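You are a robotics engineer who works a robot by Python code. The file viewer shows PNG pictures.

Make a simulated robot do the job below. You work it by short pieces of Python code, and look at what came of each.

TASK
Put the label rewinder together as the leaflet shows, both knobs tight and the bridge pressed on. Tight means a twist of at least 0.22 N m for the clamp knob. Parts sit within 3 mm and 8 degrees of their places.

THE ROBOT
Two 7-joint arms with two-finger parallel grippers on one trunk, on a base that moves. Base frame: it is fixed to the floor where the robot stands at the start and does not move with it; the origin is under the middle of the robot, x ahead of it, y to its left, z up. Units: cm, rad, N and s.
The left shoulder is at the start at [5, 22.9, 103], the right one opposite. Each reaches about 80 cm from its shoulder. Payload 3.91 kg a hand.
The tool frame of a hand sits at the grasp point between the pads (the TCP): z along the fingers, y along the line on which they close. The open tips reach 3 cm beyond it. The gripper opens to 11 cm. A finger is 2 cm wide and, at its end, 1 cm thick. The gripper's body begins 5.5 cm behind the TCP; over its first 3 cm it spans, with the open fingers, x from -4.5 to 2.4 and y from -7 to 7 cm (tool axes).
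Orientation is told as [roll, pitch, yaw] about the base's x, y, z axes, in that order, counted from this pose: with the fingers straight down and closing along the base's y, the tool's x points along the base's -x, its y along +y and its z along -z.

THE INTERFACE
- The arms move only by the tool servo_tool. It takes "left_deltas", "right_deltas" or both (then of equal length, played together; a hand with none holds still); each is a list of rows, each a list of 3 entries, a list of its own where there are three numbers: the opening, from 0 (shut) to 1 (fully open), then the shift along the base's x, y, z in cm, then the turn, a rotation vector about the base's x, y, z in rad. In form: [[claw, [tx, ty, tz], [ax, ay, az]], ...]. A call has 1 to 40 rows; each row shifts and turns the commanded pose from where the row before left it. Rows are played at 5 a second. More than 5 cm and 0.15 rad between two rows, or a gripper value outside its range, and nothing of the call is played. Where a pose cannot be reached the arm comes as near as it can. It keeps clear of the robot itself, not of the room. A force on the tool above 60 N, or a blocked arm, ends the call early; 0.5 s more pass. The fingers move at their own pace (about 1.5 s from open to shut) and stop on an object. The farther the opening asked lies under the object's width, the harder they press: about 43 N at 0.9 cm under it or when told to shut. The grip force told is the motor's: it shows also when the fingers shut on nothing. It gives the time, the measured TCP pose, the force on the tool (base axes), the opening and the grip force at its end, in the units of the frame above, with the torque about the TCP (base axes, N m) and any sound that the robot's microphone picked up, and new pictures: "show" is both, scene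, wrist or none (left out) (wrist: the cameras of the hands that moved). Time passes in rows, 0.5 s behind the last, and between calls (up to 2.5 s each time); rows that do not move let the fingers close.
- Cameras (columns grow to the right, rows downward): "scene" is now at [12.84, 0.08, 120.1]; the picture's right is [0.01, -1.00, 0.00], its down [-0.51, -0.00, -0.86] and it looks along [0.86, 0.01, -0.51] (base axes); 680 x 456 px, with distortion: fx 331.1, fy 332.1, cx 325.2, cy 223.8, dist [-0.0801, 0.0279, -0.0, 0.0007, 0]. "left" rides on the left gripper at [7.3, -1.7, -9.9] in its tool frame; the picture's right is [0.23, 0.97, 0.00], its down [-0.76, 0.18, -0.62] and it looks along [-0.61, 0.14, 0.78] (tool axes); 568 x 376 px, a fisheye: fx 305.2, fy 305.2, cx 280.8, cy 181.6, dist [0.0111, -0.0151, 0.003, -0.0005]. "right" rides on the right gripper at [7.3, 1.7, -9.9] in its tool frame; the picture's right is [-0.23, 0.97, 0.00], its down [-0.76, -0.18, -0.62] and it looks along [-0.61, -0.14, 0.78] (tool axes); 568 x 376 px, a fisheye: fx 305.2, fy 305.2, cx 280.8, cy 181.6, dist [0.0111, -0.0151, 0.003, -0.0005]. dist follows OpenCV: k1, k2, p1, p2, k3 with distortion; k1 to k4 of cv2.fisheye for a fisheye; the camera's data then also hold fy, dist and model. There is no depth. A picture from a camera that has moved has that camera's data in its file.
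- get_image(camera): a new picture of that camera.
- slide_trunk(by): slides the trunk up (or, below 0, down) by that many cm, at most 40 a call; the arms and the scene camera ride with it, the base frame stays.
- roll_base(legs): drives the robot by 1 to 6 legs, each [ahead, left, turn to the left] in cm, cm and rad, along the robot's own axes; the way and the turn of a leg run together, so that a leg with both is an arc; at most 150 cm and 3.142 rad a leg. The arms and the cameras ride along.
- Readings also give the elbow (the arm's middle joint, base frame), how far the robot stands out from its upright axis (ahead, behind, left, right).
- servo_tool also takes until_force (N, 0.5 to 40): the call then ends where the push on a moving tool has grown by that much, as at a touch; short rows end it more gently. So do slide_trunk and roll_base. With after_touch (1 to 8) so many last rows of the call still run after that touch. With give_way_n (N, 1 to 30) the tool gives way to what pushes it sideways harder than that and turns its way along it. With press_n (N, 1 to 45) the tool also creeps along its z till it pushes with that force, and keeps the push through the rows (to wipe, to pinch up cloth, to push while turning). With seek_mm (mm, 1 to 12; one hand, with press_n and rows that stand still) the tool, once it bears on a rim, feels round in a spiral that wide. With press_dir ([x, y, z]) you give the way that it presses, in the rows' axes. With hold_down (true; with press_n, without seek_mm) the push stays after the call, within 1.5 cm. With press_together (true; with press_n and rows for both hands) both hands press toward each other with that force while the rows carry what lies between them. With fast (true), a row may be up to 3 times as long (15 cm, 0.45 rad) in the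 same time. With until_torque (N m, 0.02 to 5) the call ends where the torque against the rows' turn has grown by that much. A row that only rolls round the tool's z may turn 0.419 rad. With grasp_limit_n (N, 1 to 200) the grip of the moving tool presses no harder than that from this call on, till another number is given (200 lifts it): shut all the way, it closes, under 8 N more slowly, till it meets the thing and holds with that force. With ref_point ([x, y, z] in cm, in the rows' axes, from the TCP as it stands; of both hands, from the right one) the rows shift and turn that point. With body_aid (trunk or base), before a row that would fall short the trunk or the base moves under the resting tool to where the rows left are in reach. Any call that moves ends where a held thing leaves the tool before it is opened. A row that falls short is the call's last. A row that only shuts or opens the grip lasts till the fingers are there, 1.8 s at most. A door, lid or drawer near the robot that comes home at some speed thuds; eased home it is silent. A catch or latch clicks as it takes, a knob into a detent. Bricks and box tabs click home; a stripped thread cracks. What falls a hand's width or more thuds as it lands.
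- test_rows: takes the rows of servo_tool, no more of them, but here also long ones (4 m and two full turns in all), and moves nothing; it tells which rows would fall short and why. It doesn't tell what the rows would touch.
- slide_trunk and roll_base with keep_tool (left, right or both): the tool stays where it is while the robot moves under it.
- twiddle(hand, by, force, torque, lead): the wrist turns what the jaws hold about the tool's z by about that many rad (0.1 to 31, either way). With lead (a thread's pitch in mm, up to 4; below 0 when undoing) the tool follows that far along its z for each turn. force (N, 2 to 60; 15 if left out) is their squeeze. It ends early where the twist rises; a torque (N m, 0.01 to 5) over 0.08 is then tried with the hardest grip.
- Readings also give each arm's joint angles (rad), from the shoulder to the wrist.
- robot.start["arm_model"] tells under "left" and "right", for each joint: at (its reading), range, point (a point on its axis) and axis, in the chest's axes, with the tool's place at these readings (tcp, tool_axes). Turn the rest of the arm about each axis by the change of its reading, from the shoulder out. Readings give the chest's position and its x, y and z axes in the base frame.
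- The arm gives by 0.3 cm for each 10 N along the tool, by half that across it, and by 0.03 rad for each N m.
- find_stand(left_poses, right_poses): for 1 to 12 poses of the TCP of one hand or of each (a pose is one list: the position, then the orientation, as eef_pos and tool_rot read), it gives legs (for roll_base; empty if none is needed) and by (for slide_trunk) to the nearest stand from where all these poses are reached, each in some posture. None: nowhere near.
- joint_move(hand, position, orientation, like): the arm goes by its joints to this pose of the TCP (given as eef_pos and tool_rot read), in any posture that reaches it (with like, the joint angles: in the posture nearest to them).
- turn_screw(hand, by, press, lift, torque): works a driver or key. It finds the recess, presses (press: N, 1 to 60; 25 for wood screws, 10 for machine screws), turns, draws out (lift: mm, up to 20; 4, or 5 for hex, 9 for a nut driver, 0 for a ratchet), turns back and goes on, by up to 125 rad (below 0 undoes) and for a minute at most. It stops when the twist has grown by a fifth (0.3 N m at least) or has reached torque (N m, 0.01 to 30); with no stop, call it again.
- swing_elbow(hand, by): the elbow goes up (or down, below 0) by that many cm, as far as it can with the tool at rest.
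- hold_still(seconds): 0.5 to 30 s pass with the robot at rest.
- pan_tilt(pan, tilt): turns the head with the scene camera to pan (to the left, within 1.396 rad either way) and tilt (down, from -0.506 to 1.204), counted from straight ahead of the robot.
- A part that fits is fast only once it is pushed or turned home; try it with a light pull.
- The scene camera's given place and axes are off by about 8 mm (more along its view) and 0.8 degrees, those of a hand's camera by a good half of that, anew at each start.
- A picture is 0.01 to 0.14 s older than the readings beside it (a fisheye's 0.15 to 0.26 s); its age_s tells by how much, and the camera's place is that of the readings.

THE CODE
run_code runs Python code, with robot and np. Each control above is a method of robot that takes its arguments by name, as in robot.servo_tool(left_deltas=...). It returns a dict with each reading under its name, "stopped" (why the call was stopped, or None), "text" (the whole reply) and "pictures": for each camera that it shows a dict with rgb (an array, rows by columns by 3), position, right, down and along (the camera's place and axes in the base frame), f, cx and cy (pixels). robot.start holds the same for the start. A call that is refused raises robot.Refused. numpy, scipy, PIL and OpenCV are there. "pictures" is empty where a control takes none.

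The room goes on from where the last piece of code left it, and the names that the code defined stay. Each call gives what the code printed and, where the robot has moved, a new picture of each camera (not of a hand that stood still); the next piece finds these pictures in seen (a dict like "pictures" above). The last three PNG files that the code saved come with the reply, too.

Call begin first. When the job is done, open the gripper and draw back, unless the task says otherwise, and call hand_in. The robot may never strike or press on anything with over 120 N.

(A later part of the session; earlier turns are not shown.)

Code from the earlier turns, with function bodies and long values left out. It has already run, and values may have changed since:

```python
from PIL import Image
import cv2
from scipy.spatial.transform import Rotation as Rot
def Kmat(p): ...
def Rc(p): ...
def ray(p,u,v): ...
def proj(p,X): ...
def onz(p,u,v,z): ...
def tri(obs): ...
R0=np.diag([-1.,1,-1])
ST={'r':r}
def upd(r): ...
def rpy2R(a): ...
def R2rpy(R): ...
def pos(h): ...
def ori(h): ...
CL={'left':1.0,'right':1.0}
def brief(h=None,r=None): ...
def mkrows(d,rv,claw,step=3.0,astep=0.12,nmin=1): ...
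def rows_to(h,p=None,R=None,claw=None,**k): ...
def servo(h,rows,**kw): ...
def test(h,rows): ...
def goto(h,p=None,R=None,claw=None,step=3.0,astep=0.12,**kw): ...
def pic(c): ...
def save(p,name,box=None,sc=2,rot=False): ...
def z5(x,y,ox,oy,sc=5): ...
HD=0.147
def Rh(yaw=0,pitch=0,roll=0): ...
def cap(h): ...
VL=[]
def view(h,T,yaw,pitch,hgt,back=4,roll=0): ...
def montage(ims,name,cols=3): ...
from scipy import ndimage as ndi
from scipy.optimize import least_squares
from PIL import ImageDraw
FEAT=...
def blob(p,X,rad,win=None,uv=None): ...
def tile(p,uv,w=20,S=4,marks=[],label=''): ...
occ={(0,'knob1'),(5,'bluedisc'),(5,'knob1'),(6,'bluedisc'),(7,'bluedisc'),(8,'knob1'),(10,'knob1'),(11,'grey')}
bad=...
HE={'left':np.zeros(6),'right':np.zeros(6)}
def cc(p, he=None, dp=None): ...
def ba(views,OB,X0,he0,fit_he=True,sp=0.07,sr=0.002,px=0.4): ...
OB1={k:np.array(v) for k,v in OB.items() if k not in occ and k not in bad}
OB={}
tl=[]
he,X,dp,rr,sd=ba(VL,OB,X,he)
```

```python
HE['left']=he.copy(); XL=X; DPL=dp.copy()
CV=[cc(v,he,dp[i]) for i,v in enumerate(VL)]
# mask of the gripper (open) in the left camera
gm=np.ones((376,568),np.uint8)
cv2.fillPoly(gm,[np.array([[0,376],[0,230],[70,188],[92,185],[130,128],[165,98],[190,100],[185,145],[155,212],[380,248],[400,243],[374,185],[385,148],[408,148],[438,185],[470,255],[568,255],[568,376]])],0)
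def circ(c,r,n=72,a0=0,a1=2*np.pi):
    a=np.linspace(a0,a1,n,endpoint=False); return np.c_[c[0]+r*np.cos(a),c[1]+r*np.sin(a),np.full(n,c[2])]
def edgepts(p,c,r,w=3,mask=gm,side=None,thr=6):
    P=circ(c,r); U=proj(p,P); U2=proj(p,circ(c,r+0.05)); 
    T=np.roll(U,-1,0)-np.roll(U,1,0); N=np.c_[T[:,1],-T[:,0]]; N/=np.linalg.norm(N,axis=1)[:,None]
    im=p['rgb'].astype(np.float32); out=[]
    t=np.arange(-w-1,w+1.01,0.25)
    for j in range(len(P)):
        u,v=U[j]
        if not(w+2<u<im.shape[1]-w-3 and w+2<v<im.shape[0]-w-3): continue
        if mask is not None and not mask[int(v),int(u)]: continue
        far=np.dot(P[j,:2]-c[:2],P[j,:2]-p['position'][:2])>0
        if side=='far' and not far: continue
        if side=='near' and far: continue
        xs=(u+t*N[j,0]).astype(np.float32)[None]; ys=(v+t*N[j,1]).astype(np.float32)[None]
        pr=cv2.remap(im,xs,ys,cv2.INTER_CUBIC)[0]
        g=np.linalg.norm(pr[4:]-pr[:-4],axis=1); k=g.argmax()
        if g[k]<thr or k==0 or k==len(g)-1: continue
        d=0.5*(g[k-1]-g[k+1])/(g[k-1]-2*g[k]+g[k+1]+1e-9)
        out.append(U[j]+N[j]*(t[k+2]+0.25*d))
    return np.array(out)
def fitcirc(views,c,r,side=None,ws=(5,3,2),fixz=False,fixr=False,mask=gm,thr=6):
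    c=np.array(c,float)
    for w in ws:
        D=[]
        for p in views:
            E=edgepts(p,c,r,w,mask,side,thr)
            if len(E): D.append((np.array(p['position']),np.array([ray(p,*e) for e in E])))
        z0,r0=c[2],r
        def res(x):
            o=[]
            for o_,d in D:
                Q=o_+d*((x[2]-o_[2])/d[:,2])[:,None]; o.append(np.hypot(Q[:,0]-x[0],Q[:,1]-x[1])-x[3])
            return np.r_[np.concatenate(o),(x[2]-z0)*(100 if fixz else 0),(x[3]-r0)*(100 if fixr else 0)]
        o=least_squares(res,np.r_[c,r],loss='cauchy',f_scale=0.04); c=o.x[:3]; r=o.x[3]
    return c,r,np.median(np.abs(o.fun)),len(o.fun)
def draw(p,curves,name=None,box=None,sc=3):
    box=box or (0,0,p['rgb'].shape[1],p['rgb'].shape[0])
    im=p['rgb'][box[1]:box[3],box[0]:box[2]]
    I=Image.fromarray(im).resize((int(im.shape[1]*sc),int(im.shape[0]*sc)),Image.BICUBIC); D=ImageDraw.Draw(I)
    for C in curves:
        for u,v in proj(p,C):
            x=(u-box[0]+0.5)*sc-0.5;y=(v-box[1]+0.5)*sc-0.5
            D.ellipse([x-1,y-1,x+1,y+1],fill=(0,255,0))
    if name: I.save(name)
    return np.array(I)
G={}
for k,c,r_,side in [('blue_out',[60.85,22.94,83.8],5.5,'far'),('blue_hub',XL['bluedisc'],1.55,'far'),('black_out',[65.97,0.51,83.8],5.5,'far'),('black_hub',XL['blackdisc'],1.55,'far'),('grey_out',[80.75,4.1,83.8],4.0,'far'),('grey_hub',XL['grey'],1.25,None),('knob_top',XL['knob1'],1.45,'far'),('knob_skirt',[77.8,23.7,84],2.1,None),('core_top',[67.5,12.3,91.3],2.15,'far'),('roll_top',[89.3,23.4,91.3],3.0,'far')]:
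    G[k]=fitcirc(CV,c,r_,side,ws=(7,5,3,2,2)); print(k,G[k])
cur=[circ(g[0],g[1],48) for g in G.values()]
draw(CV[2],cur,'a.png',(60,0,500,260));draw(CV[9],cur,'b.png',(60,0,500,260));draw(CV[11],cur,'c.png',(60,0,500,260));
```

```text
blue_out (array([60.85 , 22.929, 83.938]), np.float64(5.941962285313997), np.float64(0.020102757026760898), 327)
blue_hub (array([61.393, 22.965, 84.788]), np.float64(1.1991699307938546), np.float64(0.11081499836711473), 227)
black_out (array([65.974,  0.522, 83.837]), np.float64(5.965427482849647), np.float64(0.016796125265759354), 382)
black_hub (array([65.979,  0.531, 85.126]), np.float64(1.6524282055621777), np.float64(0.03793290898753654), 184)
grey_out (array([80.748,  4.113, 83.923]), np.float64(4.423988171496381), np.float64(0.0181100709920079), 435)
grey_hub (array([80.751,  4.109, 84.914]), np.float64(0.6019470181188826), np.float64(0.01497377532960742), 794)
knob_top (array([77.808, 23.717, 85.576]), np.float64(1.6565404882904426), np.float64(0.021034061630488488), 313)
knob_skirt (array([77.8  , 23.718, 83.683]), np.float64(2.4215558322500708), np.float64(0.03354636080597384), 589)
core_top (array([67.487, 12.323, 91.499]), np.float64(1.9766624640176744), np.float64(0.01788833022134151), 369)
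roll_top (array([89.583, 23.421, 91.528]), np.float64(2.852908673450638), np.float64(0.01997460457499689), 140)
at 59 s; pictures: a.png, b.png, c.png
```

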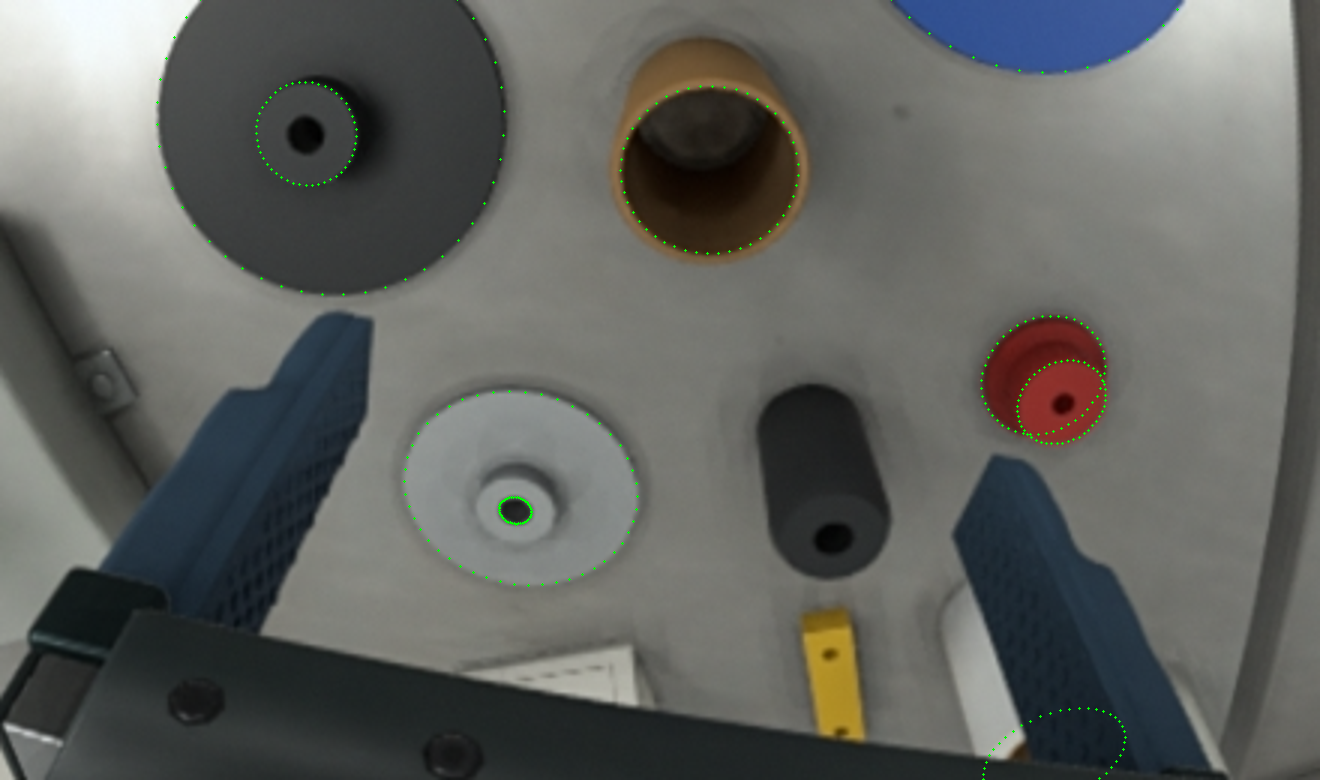

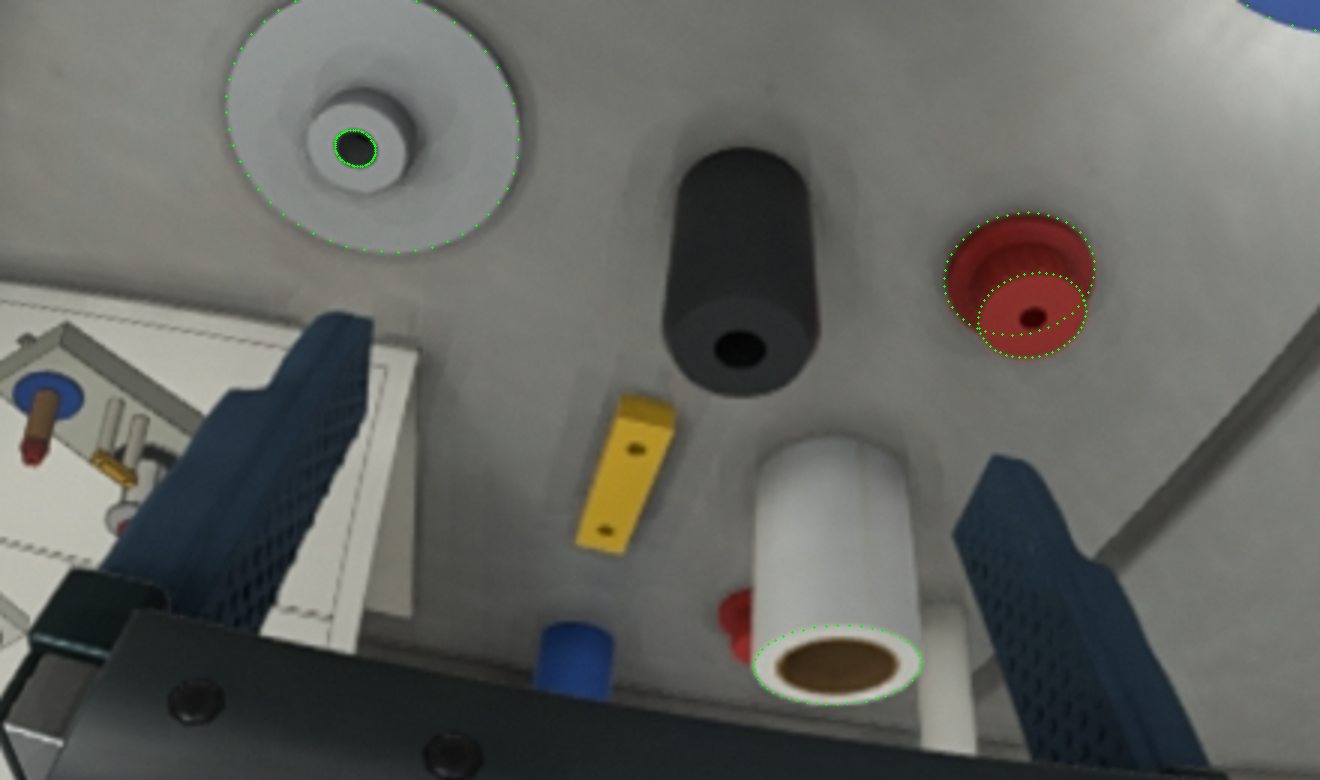

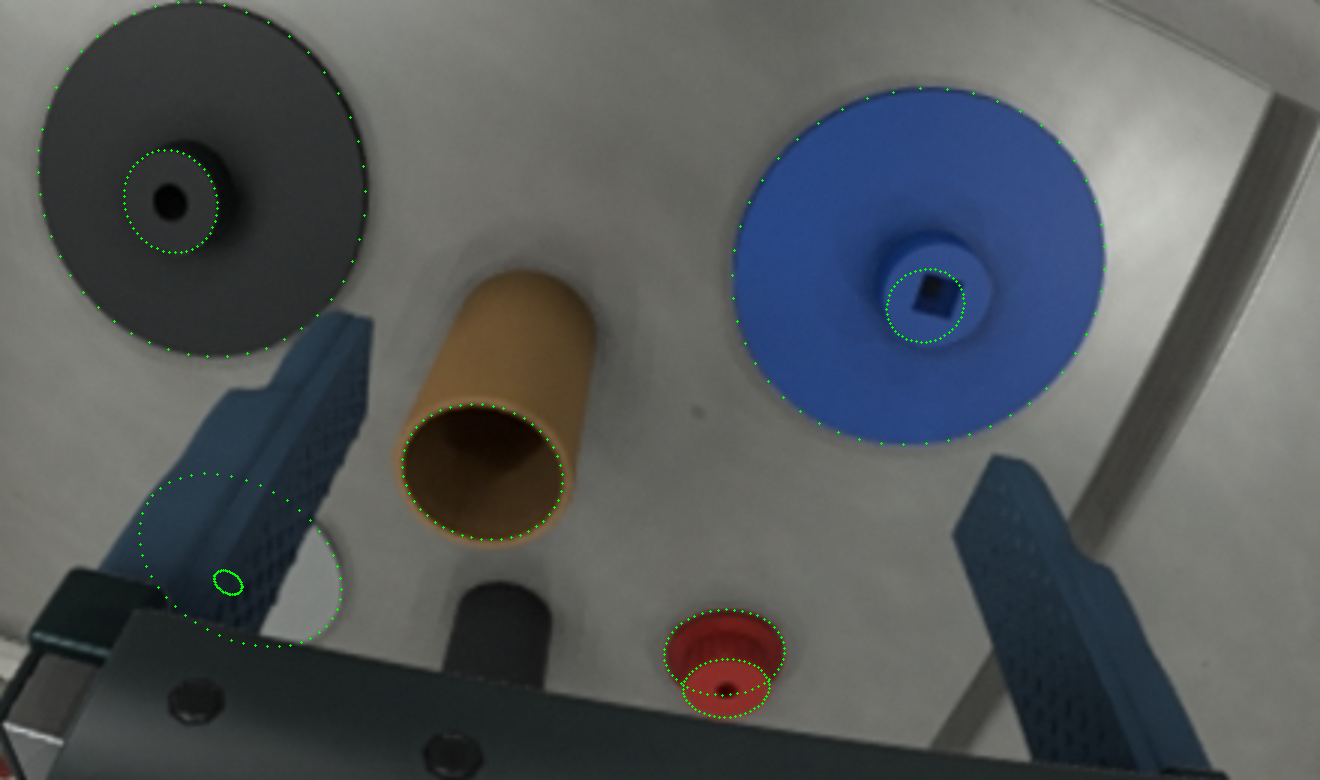

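```python
def base(): return np.array(ST['r']['robot x, y, heading'],float)
def drive_to(x,y,hd,**kw):
    b=base(); c,s_=np.cos(b[2]),np.sin(b[2]); d=np.array([x,y])-b[:2]
    a=c*d[0]+s_*d[1]; l=-s_*d[0]+c*d[1]; legs=[[float(a),float(l),0.0]]
    if abs(hd-b[2])>0.02: legs.append([0,0,float(hd-b[2])])
    t0=ST['r']['time_s']; r=upd(robot.roll_base(legs=legs,**kw)); print('drive',np.round(legs,2).tolist(),'->',r['robot x, y, heading'],'dt',round(r['time_s']-t0,1),r['stopped']); return r
r=upd(robot.slide_trunk(by=10)); print(r['chest position'],r['stopped'])
r=drive_to(34.4,-31.4,HD); print(r['text'])
```

```text
[25.66, -10.2, 113.13] None
drive [[5.23, -22.19, 0.0]] -> [33.39, -31.43, 0.145] dt 2.7 None
time_s: 63.4
left_eef_pos: [70.33, -5.68, 108.92]
left_tool_rot: [-0.001, 0.001, 0.148]
left_wrist_force: [0.1, 0.1, 0.0]
left_ft_torque: [-0.04, 0.01, -0.04]
left_opening: 11.0
left_grip_force: 0.1
left_joint angles: [2.22, 0.845, -1.874, 1.93, -1.108, 1.609, -2.112]
left_elbow: [49.94, 16.6, 126.11]
right_eef_pos: [72.39, -62.72, 125.61]
right_tool_rot: [0.002, -0.038, 0.159]
right_wrist_force: [0.1, 0.1, -0.1]
right_ft_torque: [0.01, 0.01, 0.03]
right_opening: 11.01
right_grip_force: 0.1
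right_joint angles: [2.96, 1.03, -2.309, 1.658, -0.927, 2.009, -2.627]
right_elbow: [50.76, -78.0, 129.73]
trunk travel left (down, up): [-35.0, 15.3]
robot x, y, heading: [33.39, -31.43, 0.145]
stands out: [44.5, 29.5, 51.5, 55.7]
chest position: [33.92, -31.28, 113.18]
chest axes: [[0.9891, 0.1474, 0.0001], [-0.1474, 0.9891, -0.0003], [-0.0002, 0.0003, 1.0]]
head pan, tilt: [-0.002, 0.55]
at 63 s; pictures: scene, right, left
```

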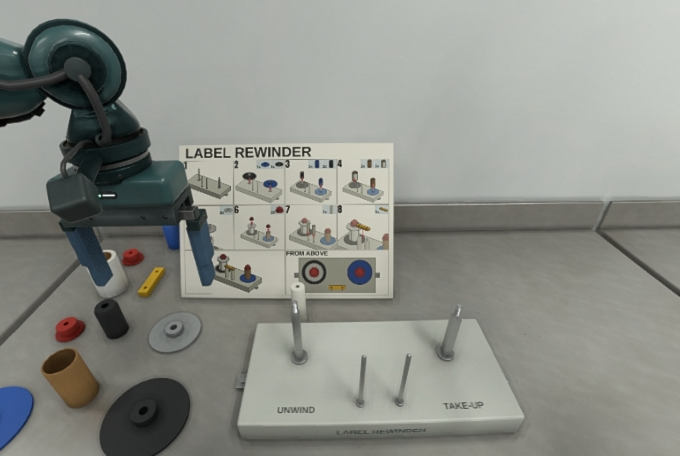

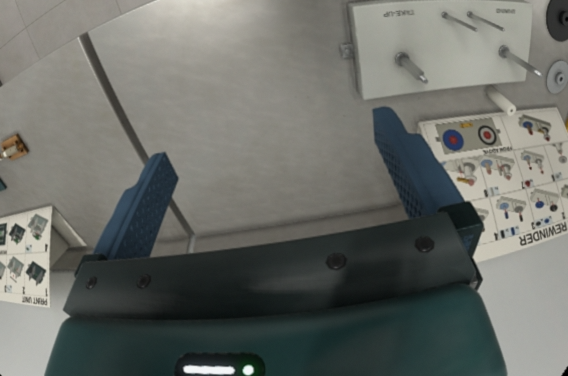

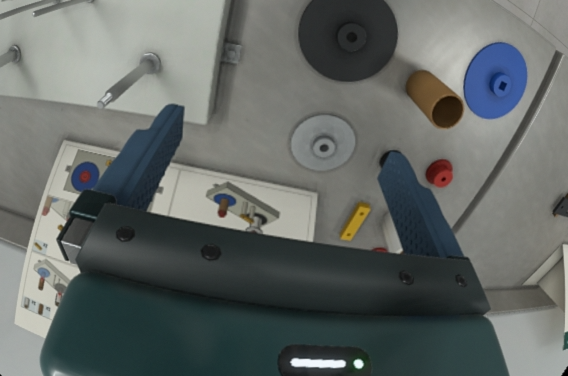

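```python
v=cap('left'); q=cc(v)
for k in ['bluedisc','blackdisc','grey','knob1']:
    b=blob(q,XL[k],FEAT[k][1]*1.1,win=10); print(k,proj(q,XL[k])[0],b, None if b is None else onz(q,*b,XL[k][2])-XL[k])
VM=[]
for T,yaw,pitch,hg,bk in [((74,-22,96),0,0,11,3),((74,-30,96),0,0,11,5),((78,-40,96),0,0,11,3),((76,-36,96),-0.7,0,11,3),((74,-28,96),-0.7,0,11,3),((75,-36,96),0.9,0,11,3),((74,-24,96),0.9,0,11,3),((74,-28,96),1.7,0,11,3)]:
    v=view('left',T,yaw,pitch,hg,back=bk)
    if v: VM.append(v); brief('left')
montage([v['rgb'][:270] for v in VM],'a.png',2)
```

```text
bluedisc [502.256  85.476] (np.float64(502.26750614250614), np.float64(85.52211302211302)) [0.006 0.005 0.   ]
blackdisc [350.556  36.42 ] (np.float64(351.3610248447205), np.float64(36.79459972394755)) [0.  0.1 0. ]
grey [322.864 147.619] (np.float64(323.65934684684686), np.float64(147.6052927927928)) [-0.041  0.096  0.   ]
knob1 [442.763 179.061] (np.float64(443.11140167364016), np.float64(178.84780334728035)) [-0.053  0.029  0.   ]
left pos [71.04, -22.52, 106.96] rot [-0.005, 0.002, 0.149] F [0.7, -0.2, -0.5] T [-0.01, 0.0, -0.01] open 11.0 grip 0.1 elb [58.88, 4.87, 128.76] stopped None
left pos [69.13, -30.64, 107.1] rot [-0.001, 0.003, 0.149] F [0.3, 0.6, 0.3] T [0.0, 0.04, -0.01] open 11.0 grip 0.1 elb [60.82, -2.24, 129.95] stopped None
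left pos [75.12, -40.33, 107.01] rot [0.002, -0.002, 0.149] F [-0.1, -0.5, 0.6] T [-0.01, 0.07, 0.0] open 11.0 grip 0.0 elb [62.36, -13.41, 127.13] stopped None
left pos [73.23, -34.58, 106.96] rot [0.002, -0.003, -0.559] F [-0.2, 0.4, -0.2] T [-0.03, -0.02, -0.01] open 11.0 grip 0.0 elb [63.57, -6.2, 126.58] stopped None
left pos [71.62, -26.41, 106.88] rot [0.002, -0.002, -0.557] F [-0.2, 0.2, 0.3] T [0.01, -0.02, -0.02] open 11.0 grip 0.1 elb [61.57, 1.81, 127.08] stopped None
left pos [73.47, -38.77, 107.21] rot [0.004, 0.002, 1.047] F [0.0, -0.7, 0.1] T [0.01, 0.01, 0.02] open 11.0 grip 0.1 elb [61.24, -11.91, 130.36] stopped None
left pos [72.59, -26.49, 106.9] rot [-0.003, -0.001, 1.053] F [-0.2, -0.3, 0.3] T [0.01, 0.02, 0.01] open 11.0 grip 0.2 elb [58.87, -0.61, 132.43] stopped None
left pos [74.86, -30.88, 106.97] rot [-0.002, 0.002, 1.848] F [0.4, 0.0, 0.5] T [0.0, 0.0, 0.0] open 11.0 grip 0.0 elb [58.87, -6.41, 133.56] stopped None
at 80 s; pictures: scene, left, a.png
```

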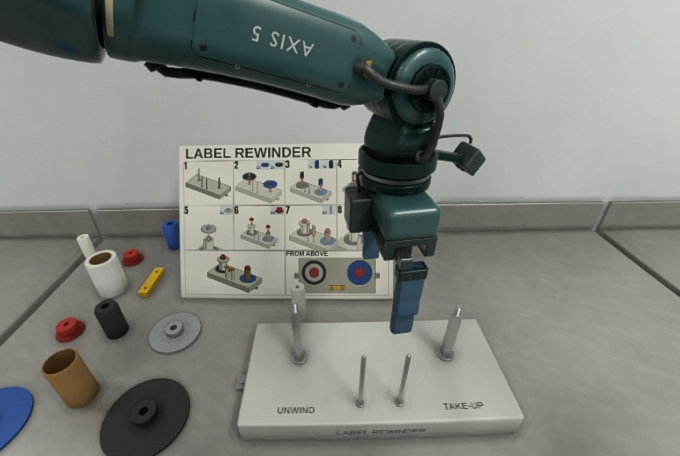

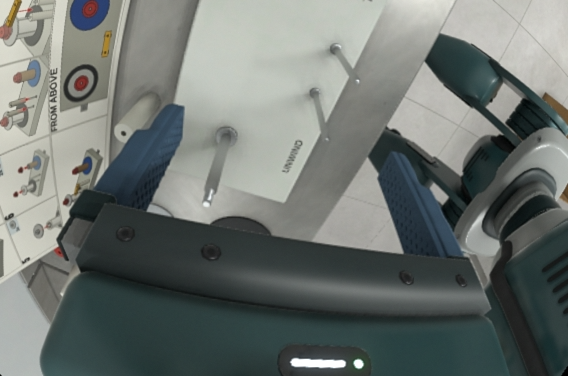

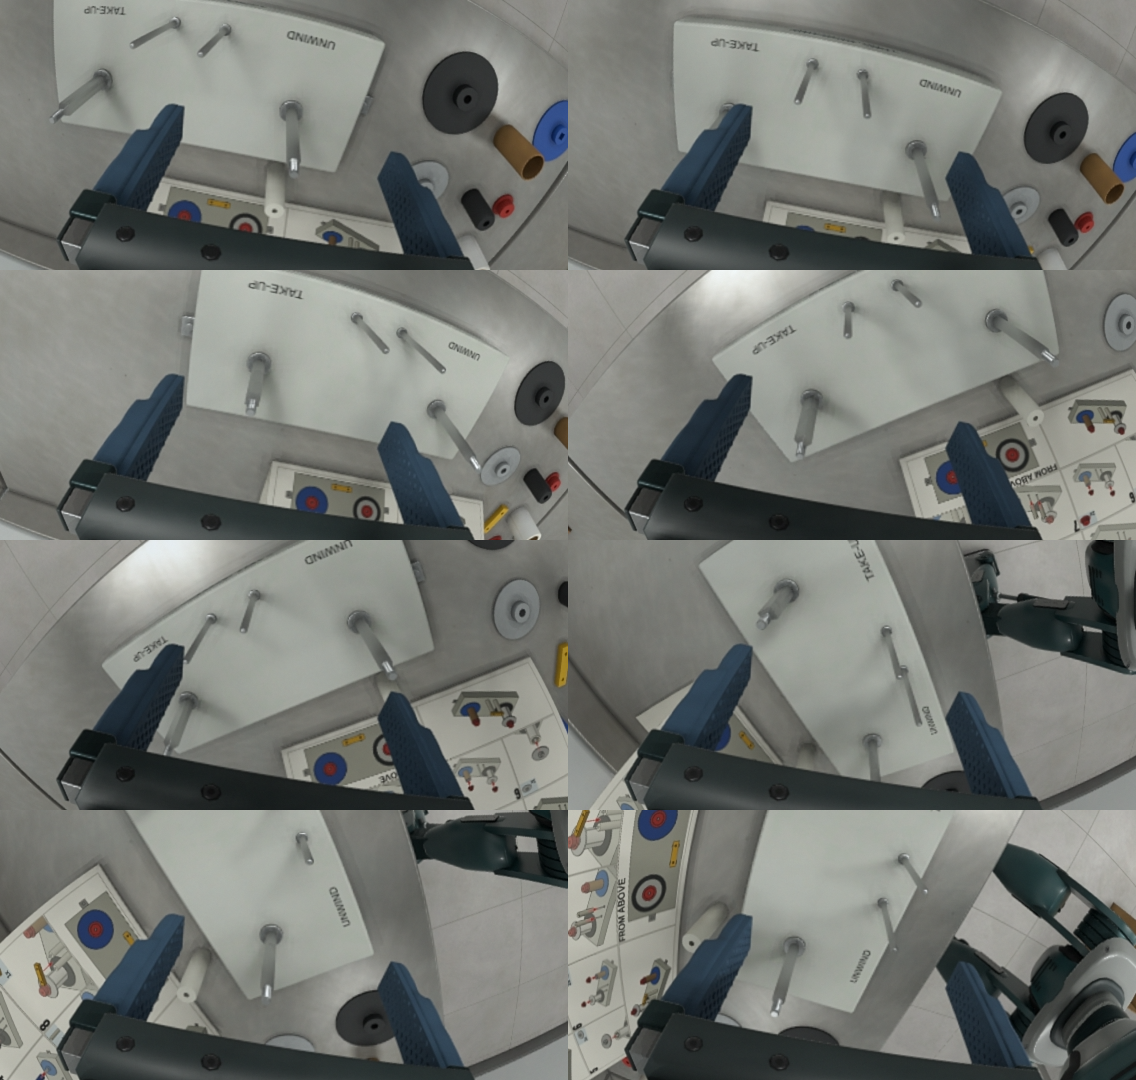

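```python
CM=[cc(v) for v in VM]
def strip(p,xy,z0,z1,half=1.6,ds=0.025,dz=0.05,mask=None):
    xy=np.array(xy,float); d=xy-p['position'][:2]; d/=np.linalg.norm(d); n=np.array([-d[1],d[0]])
    S=np.arange(-half,half+1e-6,ds); Z=np.arange(z1,z0,-dz)
    SS,ZZ=np.meshgrid(S,Z); P=np.c_[xy[0]+SS.ravel()*n[0],xy[1]+SS.ravel()*n[1],ZZ.ravel()]
    U=proj(p,P).astype(np.float32); mx=U[:,0].reshape(SS.shape); my=U[:,1].reshape(SS.shape)
    im=cv2.remap(p['rgb'],mx,my,cv2.INTER_CUBIC)
    ok=cv2.remap(mask if mask is not None else np.ones(p['rgb'].shape[:2],np.uint8),mx,my,cv2.INTER_NEAREST)
    return im,ok,S,Z,n
def showstrips(views,xy,z0=86,z1=102,half=1.6):
    out=[]
    for p in views:
        im,ok,S,Z,n=strip(p,xy,z0,z1,half); im=im.copy(); im[::4,len(S)//2]=(255,0,0)
        for zz in range(int(z0)+1,int(z1),1): im[np.abs(Z-zz).argmin(),:(10 if zz%5 else 25)]=(0,255,0)
        out.append(im)
    return np.hstack(out)
PO={'unw':[75.0,-19.7],'g1':[69.8,-29.2],'g2':[70.7,-34.4],'tk':[79.0,-41.3]}
def fitpost(views,xy,rad,z0,z1,mask=gm,it=3,tol=(0.9,0.4,0.2)):
    xy=np.array(xy,float)
    for t in range(it):
        A=[];b=[];W=[]
        for p in views:
            im,ok,S,Z,n=strip(p,xy,z0,z1,half=rad+1.3,mask=mask)
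            good=ok.all(1)
            if good.sum()<20: continue
            pr=np.median(im[good].astype(float).mean(2),0); g=np.gradient(ndi.gaussian_filter1d(pr,1.5))
            best=None
            for i in range(len(S)):
                for j in range(i+1,len(S)):
                    w=S[j]-S[i]; c=(S[i]+S[j])/2
                    if abs(w/2-rad)<rad*0.3 and abs(c)<tol[t]:
                        sc=-g[i]+g[j]
                        if best is None or sc>best[0]: best=(sc,c,w)
            A.append(n); b.append(n@xy+best[1]); W.append(best[2])
        A=np.array(A);b=np.array(b)
        o=least_squares(lambda x:A@x-b,xy,loss='soft_l1',f_scale=0.05); xy=o.x
    return xy,o.fun.round(2),np.round(W,2)
for k,rad,z0,z1 in [('unw',0.55,91,96),('g1',0.3,91,96),('g2',0.3,91,96),('tk',0.7,91,95)]:
    o=fitpost(CM,PO[k],rad,z0,z1); print(k,o); PO[k]=o[0]
Image.fromarray(np.vstack([showstrips(CM,PO[k]) for k in PO])).save('a.png')
```

```text
unw (array([ 76.307, -19.704]), array([-0.06, -0.  ,  0.01,  0.03,  0.01,  0.02, -0.01, -0.03]), array([1.2 , 1.2 , 1.15, 1.17, 1.2 , 1.17, 1.15, 1.2 ]))
g1 (array([ 70.335, -29.18 ]), array([-0.05, -0.03,  0.04, -0.  ,  0.1 ,  0.03, -0.02, -0.02]), array([0.57, 0.57, 0.57, 0.57, 0.57, 0.6 , 0.6 , 0.57]))
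g2 (array([ 71.141, -34.375]), array([-0.03,  0.02, -0.  , -0.02,  0.12,  0.01,  0.02]), array([0.57, 0.57, 0.55, 0.55, 0.57, 0.57, 0.55]))
tk (array([ 79.552, -41.489]), array([-0.01, -0.1 ,  0.04,  0.04]), array([1.67, 1.45, 1.67, 1.57]))
at 80 s; pictures: a.png
```

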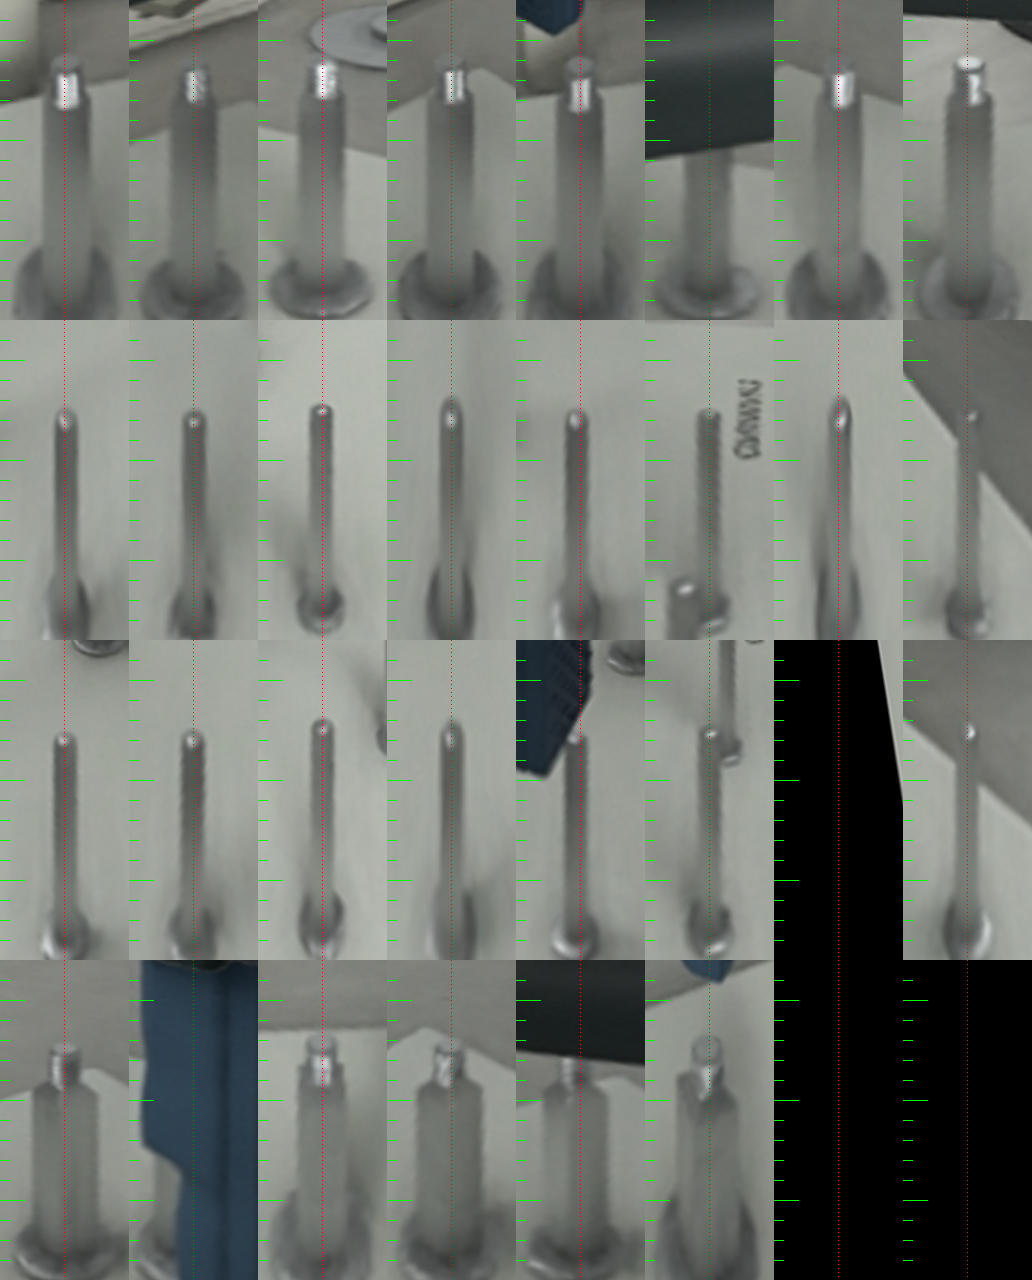

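```python
def topview(p,c,half=2.0,S=100,z=None):
    # picture: up = +x, left = +y (base axes)
    n=int(2*half*S); t=(np.arange(n)+0.5)/S-half
    A,B=np.meshgrid(t,t); P=np.c_[c[0]-B.ravel(),c[1]-A.ravel(),np.full(n*n,c[2] if z is None else z)]
    U=proj(p,P).astype(np.float32)
    return cv2.remap(p['rgb'],U[:,0].reshape(n,n),U[:,1].reshape(n,n),cv2.INTER_CUBIC)
def sqfit(p,c,half=1.2,S=60,a0=1.27):
    im=topview(p,c,half,S).astype(float).max(2); n=im.shape[0]; t=(np.arange(n)+0.5)/S-half
    A,B=np.meshgrid(t,t); x=-B;y=-A; m=np.hypot(x,y)<half*0.95
    lo=np.percentile(im[np.hypot(x,y)<0.5],80); hi=np.median(im[(np.hypot(x,y)>1.0)&m]); J=np.clip((im-lo)/(hi-lo),0,1)
    def res(q):
        u=(x-q[0])*np.cos(q[2])+(y-q[1])*np.sin(q[2]); v=-(x-q[0])*np.sin(q[2])+(y-q[1])*np.cos(q[2])
        f=1-(1/(1+np.exp((np.abs(u)-q[3]/2)/0.04)))*(1/(1+np.exp((np.abs(v)-q[3]/2)/0.04)))
        return (f-J)[m]
    o=min([least_squares(res,[0,0,a,a0]) for a in (0,0.5,1.0)],key=lambda o:o.cost)
    q=o.x; return np.array([c[0]+q[0],c[1]+q[1],(q[2]+np.pi/4)%(np.pi/2)-np.pi/4,q[3]])
for i in [0,1,3,8,10,11]: print(i,sqfit(CV[i],XL['bluedisc']))
v=view('left',[79.5,-41.5,96],0,0,7.5,back=-1); VM.append(v); CM.append(cc(v))
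v=view('left',[79.5,-41.5,96],0.5,0,7.5,back=-3); VM.append(v); CM.append(cc(v))
v=view('left',[79.5,-41.5,96],-0.5,0,7.5,back=0); VM.append(v); CM.append(cc(v))
AZ=[];WW=[]
for p in CM:
    im,ok,S,Z,n=strip(p,PO['tk'],91.5,94.5,half=1.3,mask=gm)
    good=ok.all(1)
    if good.sum()<20: continue
    pr=np.median(im[good].astype(float).mean(2),0); g=np.gradient(ndi.gaussian_filter1d(pr,1.5))
    L=S[np.argmin(np.where(S<-0.45,g,9))]; Rr=S[np.argmax(np.where(S>0.45,g,-9))]
    az=np.arctan2(-n[0],n[1]); print(round(az,3),round(Rr-L,3),round((Rr+L)/2,3)); AZ.append(az);WW.append(Rr-L)
AZ=np.array(AZ);WW=np.array(WW)
o=least_squares(lambda q:q[0]*(np.abs(np.cos(AZ-q[1]))+np.abs(np.sin(AZ-q[1])))-WW,[1.2,0.1],loss='soft_l1',f_scale=0.03);print(o.x,o.fun)
montage([topview(p,[*PO['tk'],95.6],2.5,80) for p in CM[-3:]]+[topview(CV[i],XL['bluedisc'],2.5,80) for i in (0,8,11)],'a.png',3)
Image.fromarray(showstrips(CM[-3:]+CM[:6],PO['tk'])).save('b.png')
```

```text
0 [60.817 22.954  0.175  1.272]
1 [60.868 22.939  0.183  1.235]
3 [60.847 22.952  0.185  1.257]
8 [60.854 22.953  0.178  1.269]
10 [60.847 22.975  0.18   1.245]
11 [60.847 22.946  0.181  1.274]
-0.777 1.65 0.025
0.186 1.425 0.087
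-0.579 1.675 -0.038
0.57 1.6 -0.05
0.439 2.0 0.175
1.044 2.1 -0.175
-0.096 1.425 0.062
[1.243 0.044] [ 0.107 -0.018  0.059  0.099 -0.374 -0.383 -0.021]
at 88 s; pictures: scene, left, a.png, b.png
```

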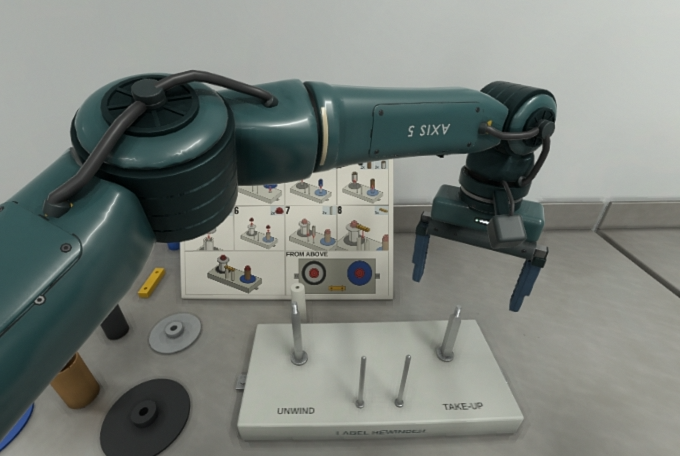

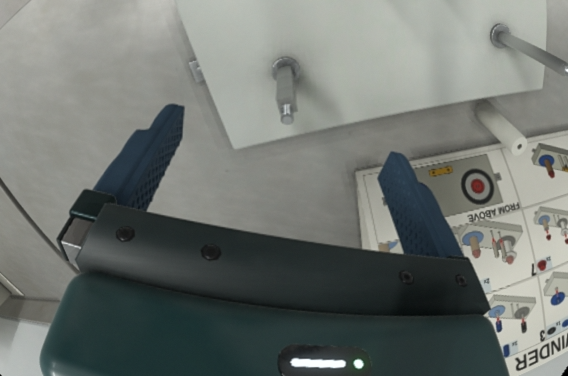

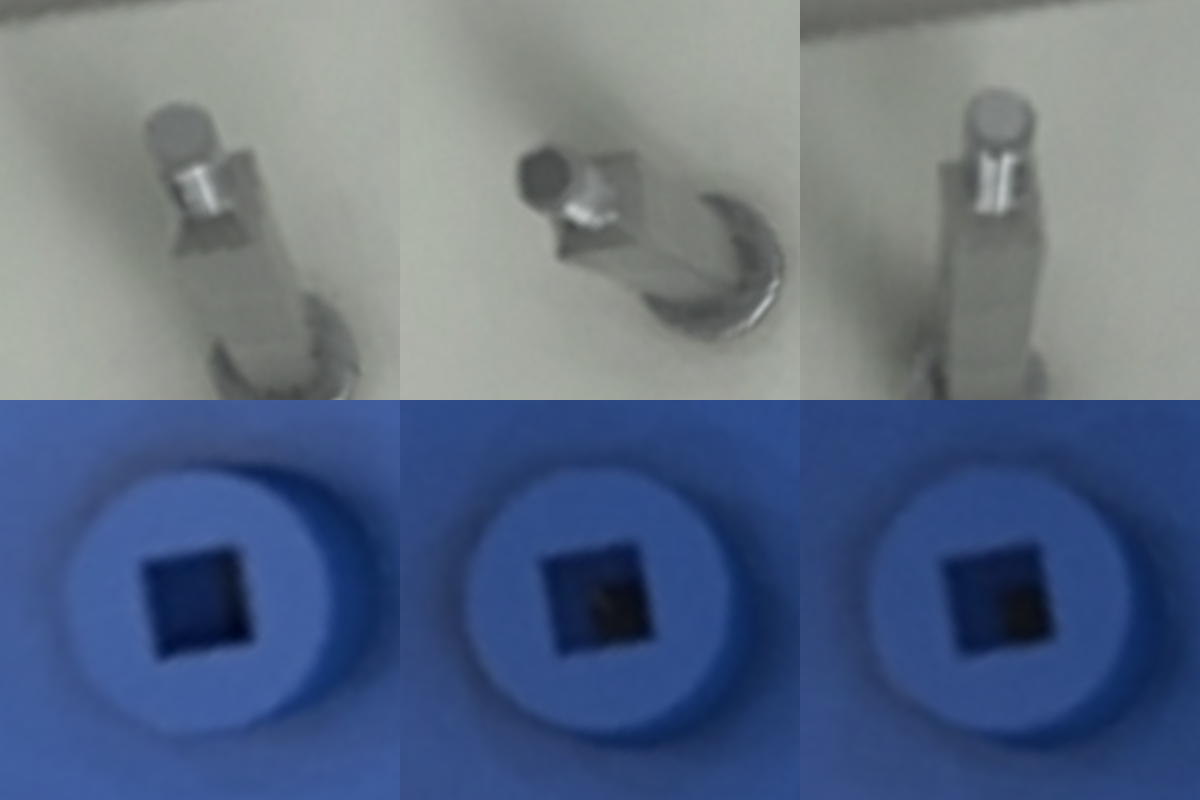

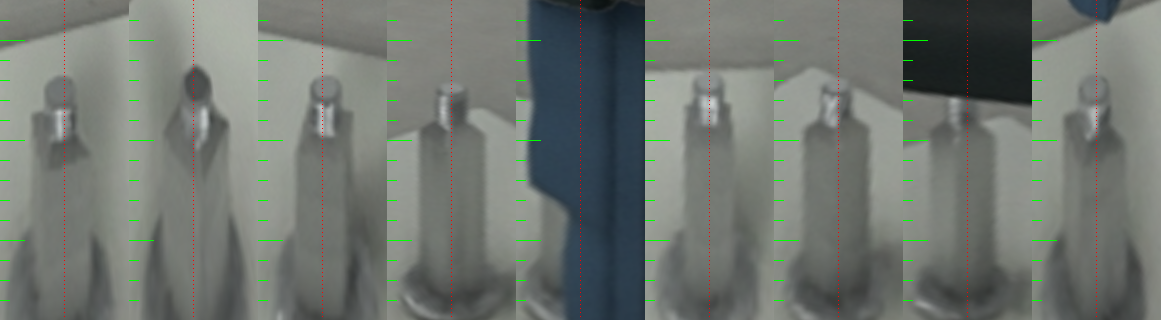

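```python
def settle(t=0.5): return upd(robot.hold_still(seconds=t))
def fine(h,p,R=None,tol=0.08,n=2):
    for i in range(n):
        e=np.array(p)-pos(h); er=0 if R is None else np.linalg.norm(Rot.from_matrix(R@ori(h).T).as_rotvec())
        if np.linalg.norm(e)<tol and er<0.006: break
        servo(h,rows_to(h,p,R)+[[CL[h],[0,0,0],[0,0,0]]])
    return pos(h)-np.array(p)
def safe(h,p=None,R=None,claw=None,step=3.0,astep=0.12,**kw):
    rows=rows_to(h,p,R,claw,step=step,astep=astep); t=test(h,rows[:40])
    if 'every row' not in t: raise Exception(t)
    return goto(h,p,R,claw,step=step,astep=astep,**kw)
def down(h,dz,force=4,step=0.5,**kw):
    return servo(h,mkrows([0,0,-dz],[0,0,0],CL[h],step=step),until_force=force,**kw)
def grip(h,claw,**kw): return servo(h,[[claw,[0,0,0],[0,0,0]]]*2,**kw)
Rd=Rh(0)
safe('left',[79,-41,107],Rd)
safe('left',[65.975,0.52,105],Rd,claw=0.5)
safe('left',[65.975,0.52,90],Rd); print(fine('left',[65.975,0.52,89.5],Rd))
v=cap('left');q=cc(v); b=blob(q,XL['blackdisc'],0.6,win=14); print(b,onz(q,*b,85.11))
draw(q,[circ(XL['blackdisc'],0.62,24),circ(XL['blackdisc'],1.65,36)],'a.png',(130,0,430,240),4); brief('left')
```

```text
[ 0.175  0.    -0.04 ]
(np.float64(287.39793956043957), np.float64(130.33704212454214)) [65.967  0.588 85.11 ]
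left pos [66.15, 0.52, 89.46] rot [-0.007, 0.003, 0.154] F [-0.4, 0.1, -0.6] T [0.0, -0.01, 0.03] open 5.54 grip 0.1 elb [45.79, 20.82, 117.77] stopped None
at 95 s; pictures: scene, left, a.png
```

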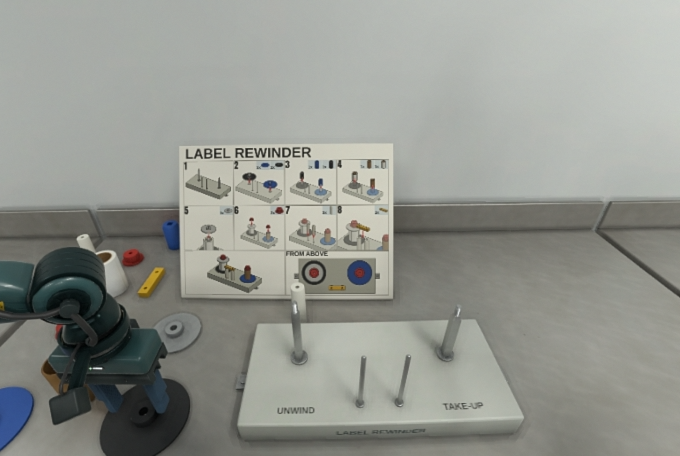

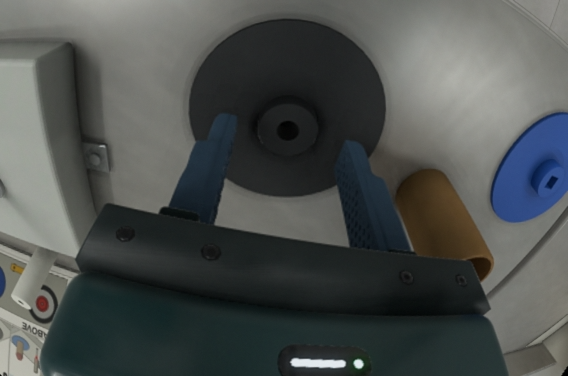

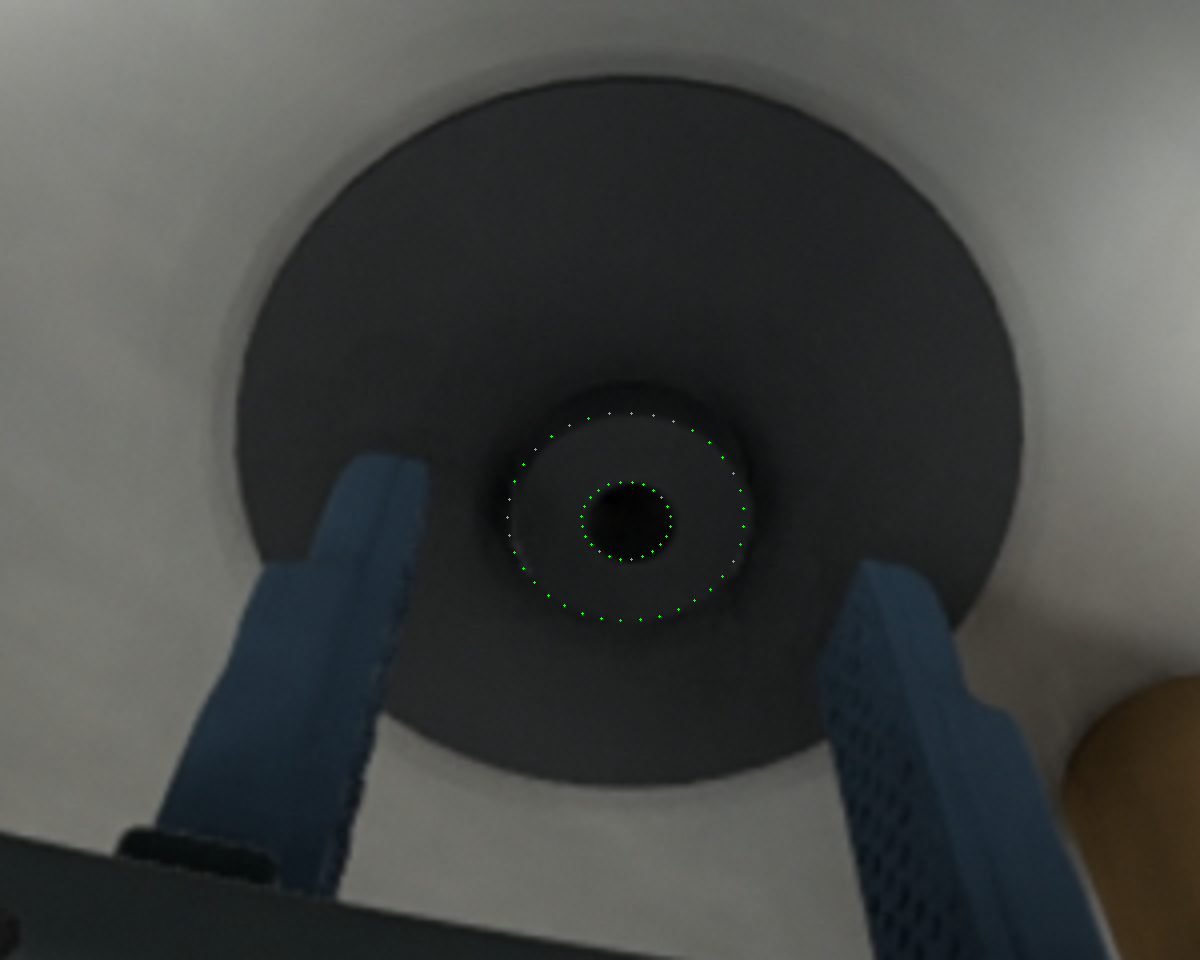

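```python
Z0=[0,0,0]
for d in [[0,0,0],[0,0,0],[-0.1,0,0],[0,0,0],[-0.1,0,0],[-0.1,0,0],[0.1,0,0],[0.1,0,0],[0,0.1,0],[0,0.1,0],[0,-0.1,0],[0,-0.1,0]]:
    r=servo('left',[[0.5,d,Z0],[0.5,Z0,Z0]]); print(d,r['left_eef_pos'],r['left_tool_rot'],r['time_s'])
```

```text
[0, 0, 0] [66.16, 0.52, 89.48] [-0.007, 0.003, 0.154] 95.5
[0, 0, 0] [66.16, 0.52, 89.49] [-0.007, 0.003, 0.154] 96.0
[-0.1, 0, 0] [65.98, 0.52, 89.34] [-0.007, 0.003, 0.154] 96.5
[0, 0, 0] [65.98, 0.52, 89.35] [-0.007, 0.003, 0.154] 97.0
[-0.1, 0, 0] [65.88, 0.45, 89.48] [-0.007, 0.003, 0.154] 97.5
[-0.1, 0, 0] [65.86, 0.48, 89.5] [-0.007, 0.003, 0.154] 98.0
[0.1, 0, 0] [65.95, 0.6, 89.49] [-0.007, 0.003, 0.154] 98.5
[0.1, 0, 0] [65.99, 0.52, 89.57] [-0.007, 0.003, 0.154] 99.0
[0, 0.1, 0] [66.04, 0.66, 89.48] [-0.004, 0.002, 0.152] 99.6
[0, 0.1, 0] [65.9, 0.74, 89.44] [-0.005, 0.002, 0.153] 100.1
[0, -0.1, 0] [65.96, 0.58, 89.43] [-0.005, 0.002, 0.153] 100.6
[0, -0.1, 0] [66.02, 0.47, 89.48] [-0.005, 0.002, 0.153] 101.1
at 101 s; pictures: scene
```

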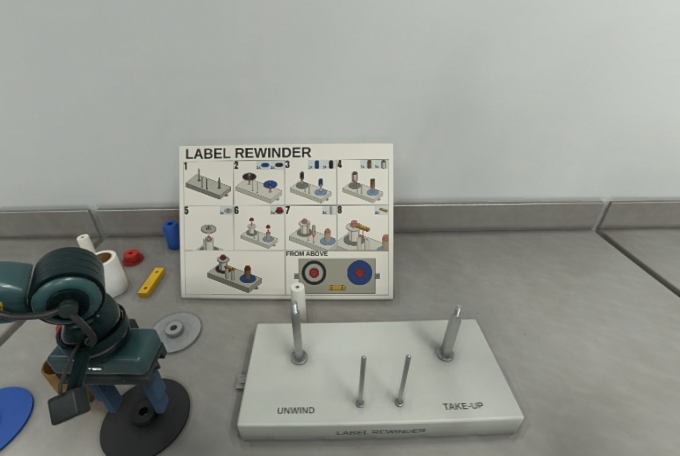

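```python
def meanpose(h,n=4,dz=0.15):
    P=[pos(h)];Q=[ori(h)]; off=0
    for i in range(n):
        s_=dz if i%2==0 else -dz; off+=s_
        servo(h,[[CL[h],[0,0,s_],Z0],[CL[h],Z0,Z0]]); P.append(pos(h)-[0,0,off]); Q.append(ori(h))
    return np.mean(P,0),Rot.from_matrix(np.array(Q)).mean().as_matrix()
def center(h,xy,R,off=np.zeros(3),n=4,its=2,z=None):
    # bring the tool point off (tool axes) over xy
    for it in range(its):
        p,Rm=meanpose(h,n); pt=p+Rm@off
        e=np.r_[np.array(xy)[:2]-pt[:2],0 if z is None else z-p[2]]; rv=Rot.from_matrix(R@Rm.T).as_rotvec()
        print('center err',e.round(3),rv.round(4))
        if np.linalg.norm(e[:2])<0.05 and np.linalg.norm(rv)<0.006: break
        rv=rv*0.7 if np.linalg.norm(rv)<0.012 else rv
        e=e-np.cross(rv,Rm@off)*[1,1,0]
        servo(h,mkrows(e,rv,CL[h])+[[CL[h],Z0,Z0]])
center('left',[65.97,0.55],Rd)
r=down('left',3.2,force=3,step=0.25); brief('left')
```

```text
center err [-0.048  0.056  0.   ] [ 0.005 -0.001 -0.006]
center err [ 0.02 -0.03  0.  ] [-0.003 -0.003  0.003]
left pos [65.93, 0.55, 86.89] rot [0.002, 0.003, 0.144] F [-0.4, -0.1, 0.5] T [-0.01, -0.03, 0.03] open 5.54 grip 0.4 elb [46.49, 20.91, 116.93] stopped stopped in row 12 (left hand): the force on the tool changed by as much as was asked; the commanded pose now lies on the row's line, as far along as the tool got
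at 109 s; pictures: scene, left
```

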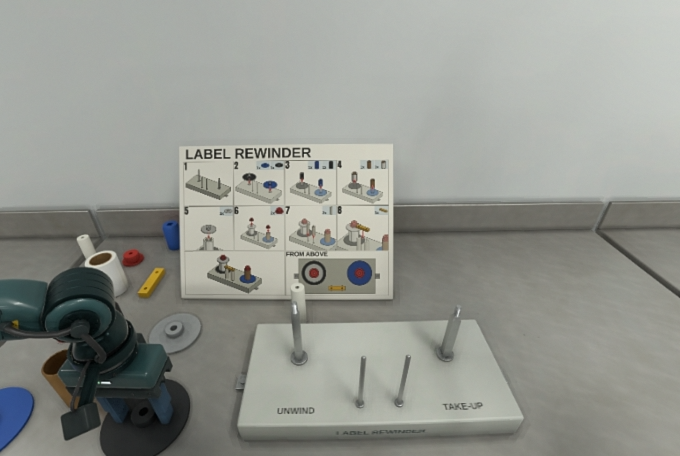

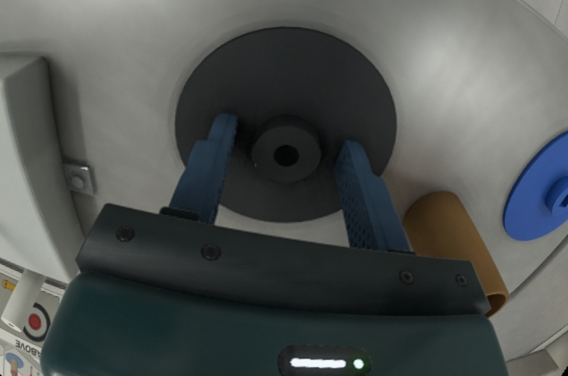

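```python
servo('left',[[0.5,[0,0,0.1],Z0],[0.5,Z0,Z0]])
r=grip('left',0.0,grasp_limit_n=30); brief('left'); pg=pos('left')
r=goto('left',pos('left')+[0,0,3],step=0.7); settle(); brief('left')
def toolcam(p):
    q=cc(p); Rt=p['Rt']; o=dict(q); o['position']=Rt.T@(q['position']-p['tcp'])
    for k in ('right','down','along'): o[k]=Rt.T@q[k]
    return o
def upcam(p):
    # camera in a frame at the TCP with the tool's axes, flipped to z up (x = -tool x)
    t=toolcam(p); o=dict(t); o['position']=R0@t['position']
    for k in ('right','down','along'): o[k]=R0@t[k]
    return o
v=cap('left'); u=upcam(v); print(u['position'])
b=blob(u,[0,0,85.11-86.99],0.62,win=14); print(b,onz(u,*b,85.11-86.99))
print(fitcirc([u],[0,0,83.87-86.99],5.96,'far',fixr=True,mask=None),fitcirc([u],[0,0,83.55-86.99],5.96,'near',fixr=True,mask=None))
draw(u,[circ([0,0,-1.88],0.62,24),circ([0,0,-3.12],5.96,72)],'a.png',(130,0,430,240),4);
```

```text
left pos [65.92, 0.69, 87.0] rot [0.003, -0.006, 0.143] F [0.3, 0.0, -0.8] T [0.04, -0.01, -0.01] open 3.32 grip 27.3 elb [46.45, 20.57, 116.76] stopped None
left pos [65.89, 0.71, 90.03] rot [0.003, -0.005, 0.145] F [-0.4, 1.1, -1.5] T [-0.02, 0.0, 0.03] open 3.32 grip 27.9 elb [45.69, 21.14, 117.38] stopped None
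[-7.955 -2.172 10.732]
(np.float64(287.75413029925187), np.float64(155.93255143391522)) [ 0.147  0.007 -1.88 ]
(array([ 0.077, -0.016, -3.099]), np.float64(5.959999508332588), np.float64(0.008534415136071782), 48) (array([ 0.055, -0.012, -3.241]), np.float64(5.959999976578919), np.float64(0.005227480790826355), 19)
at 113 s; pictures: scene, left, a.png
```

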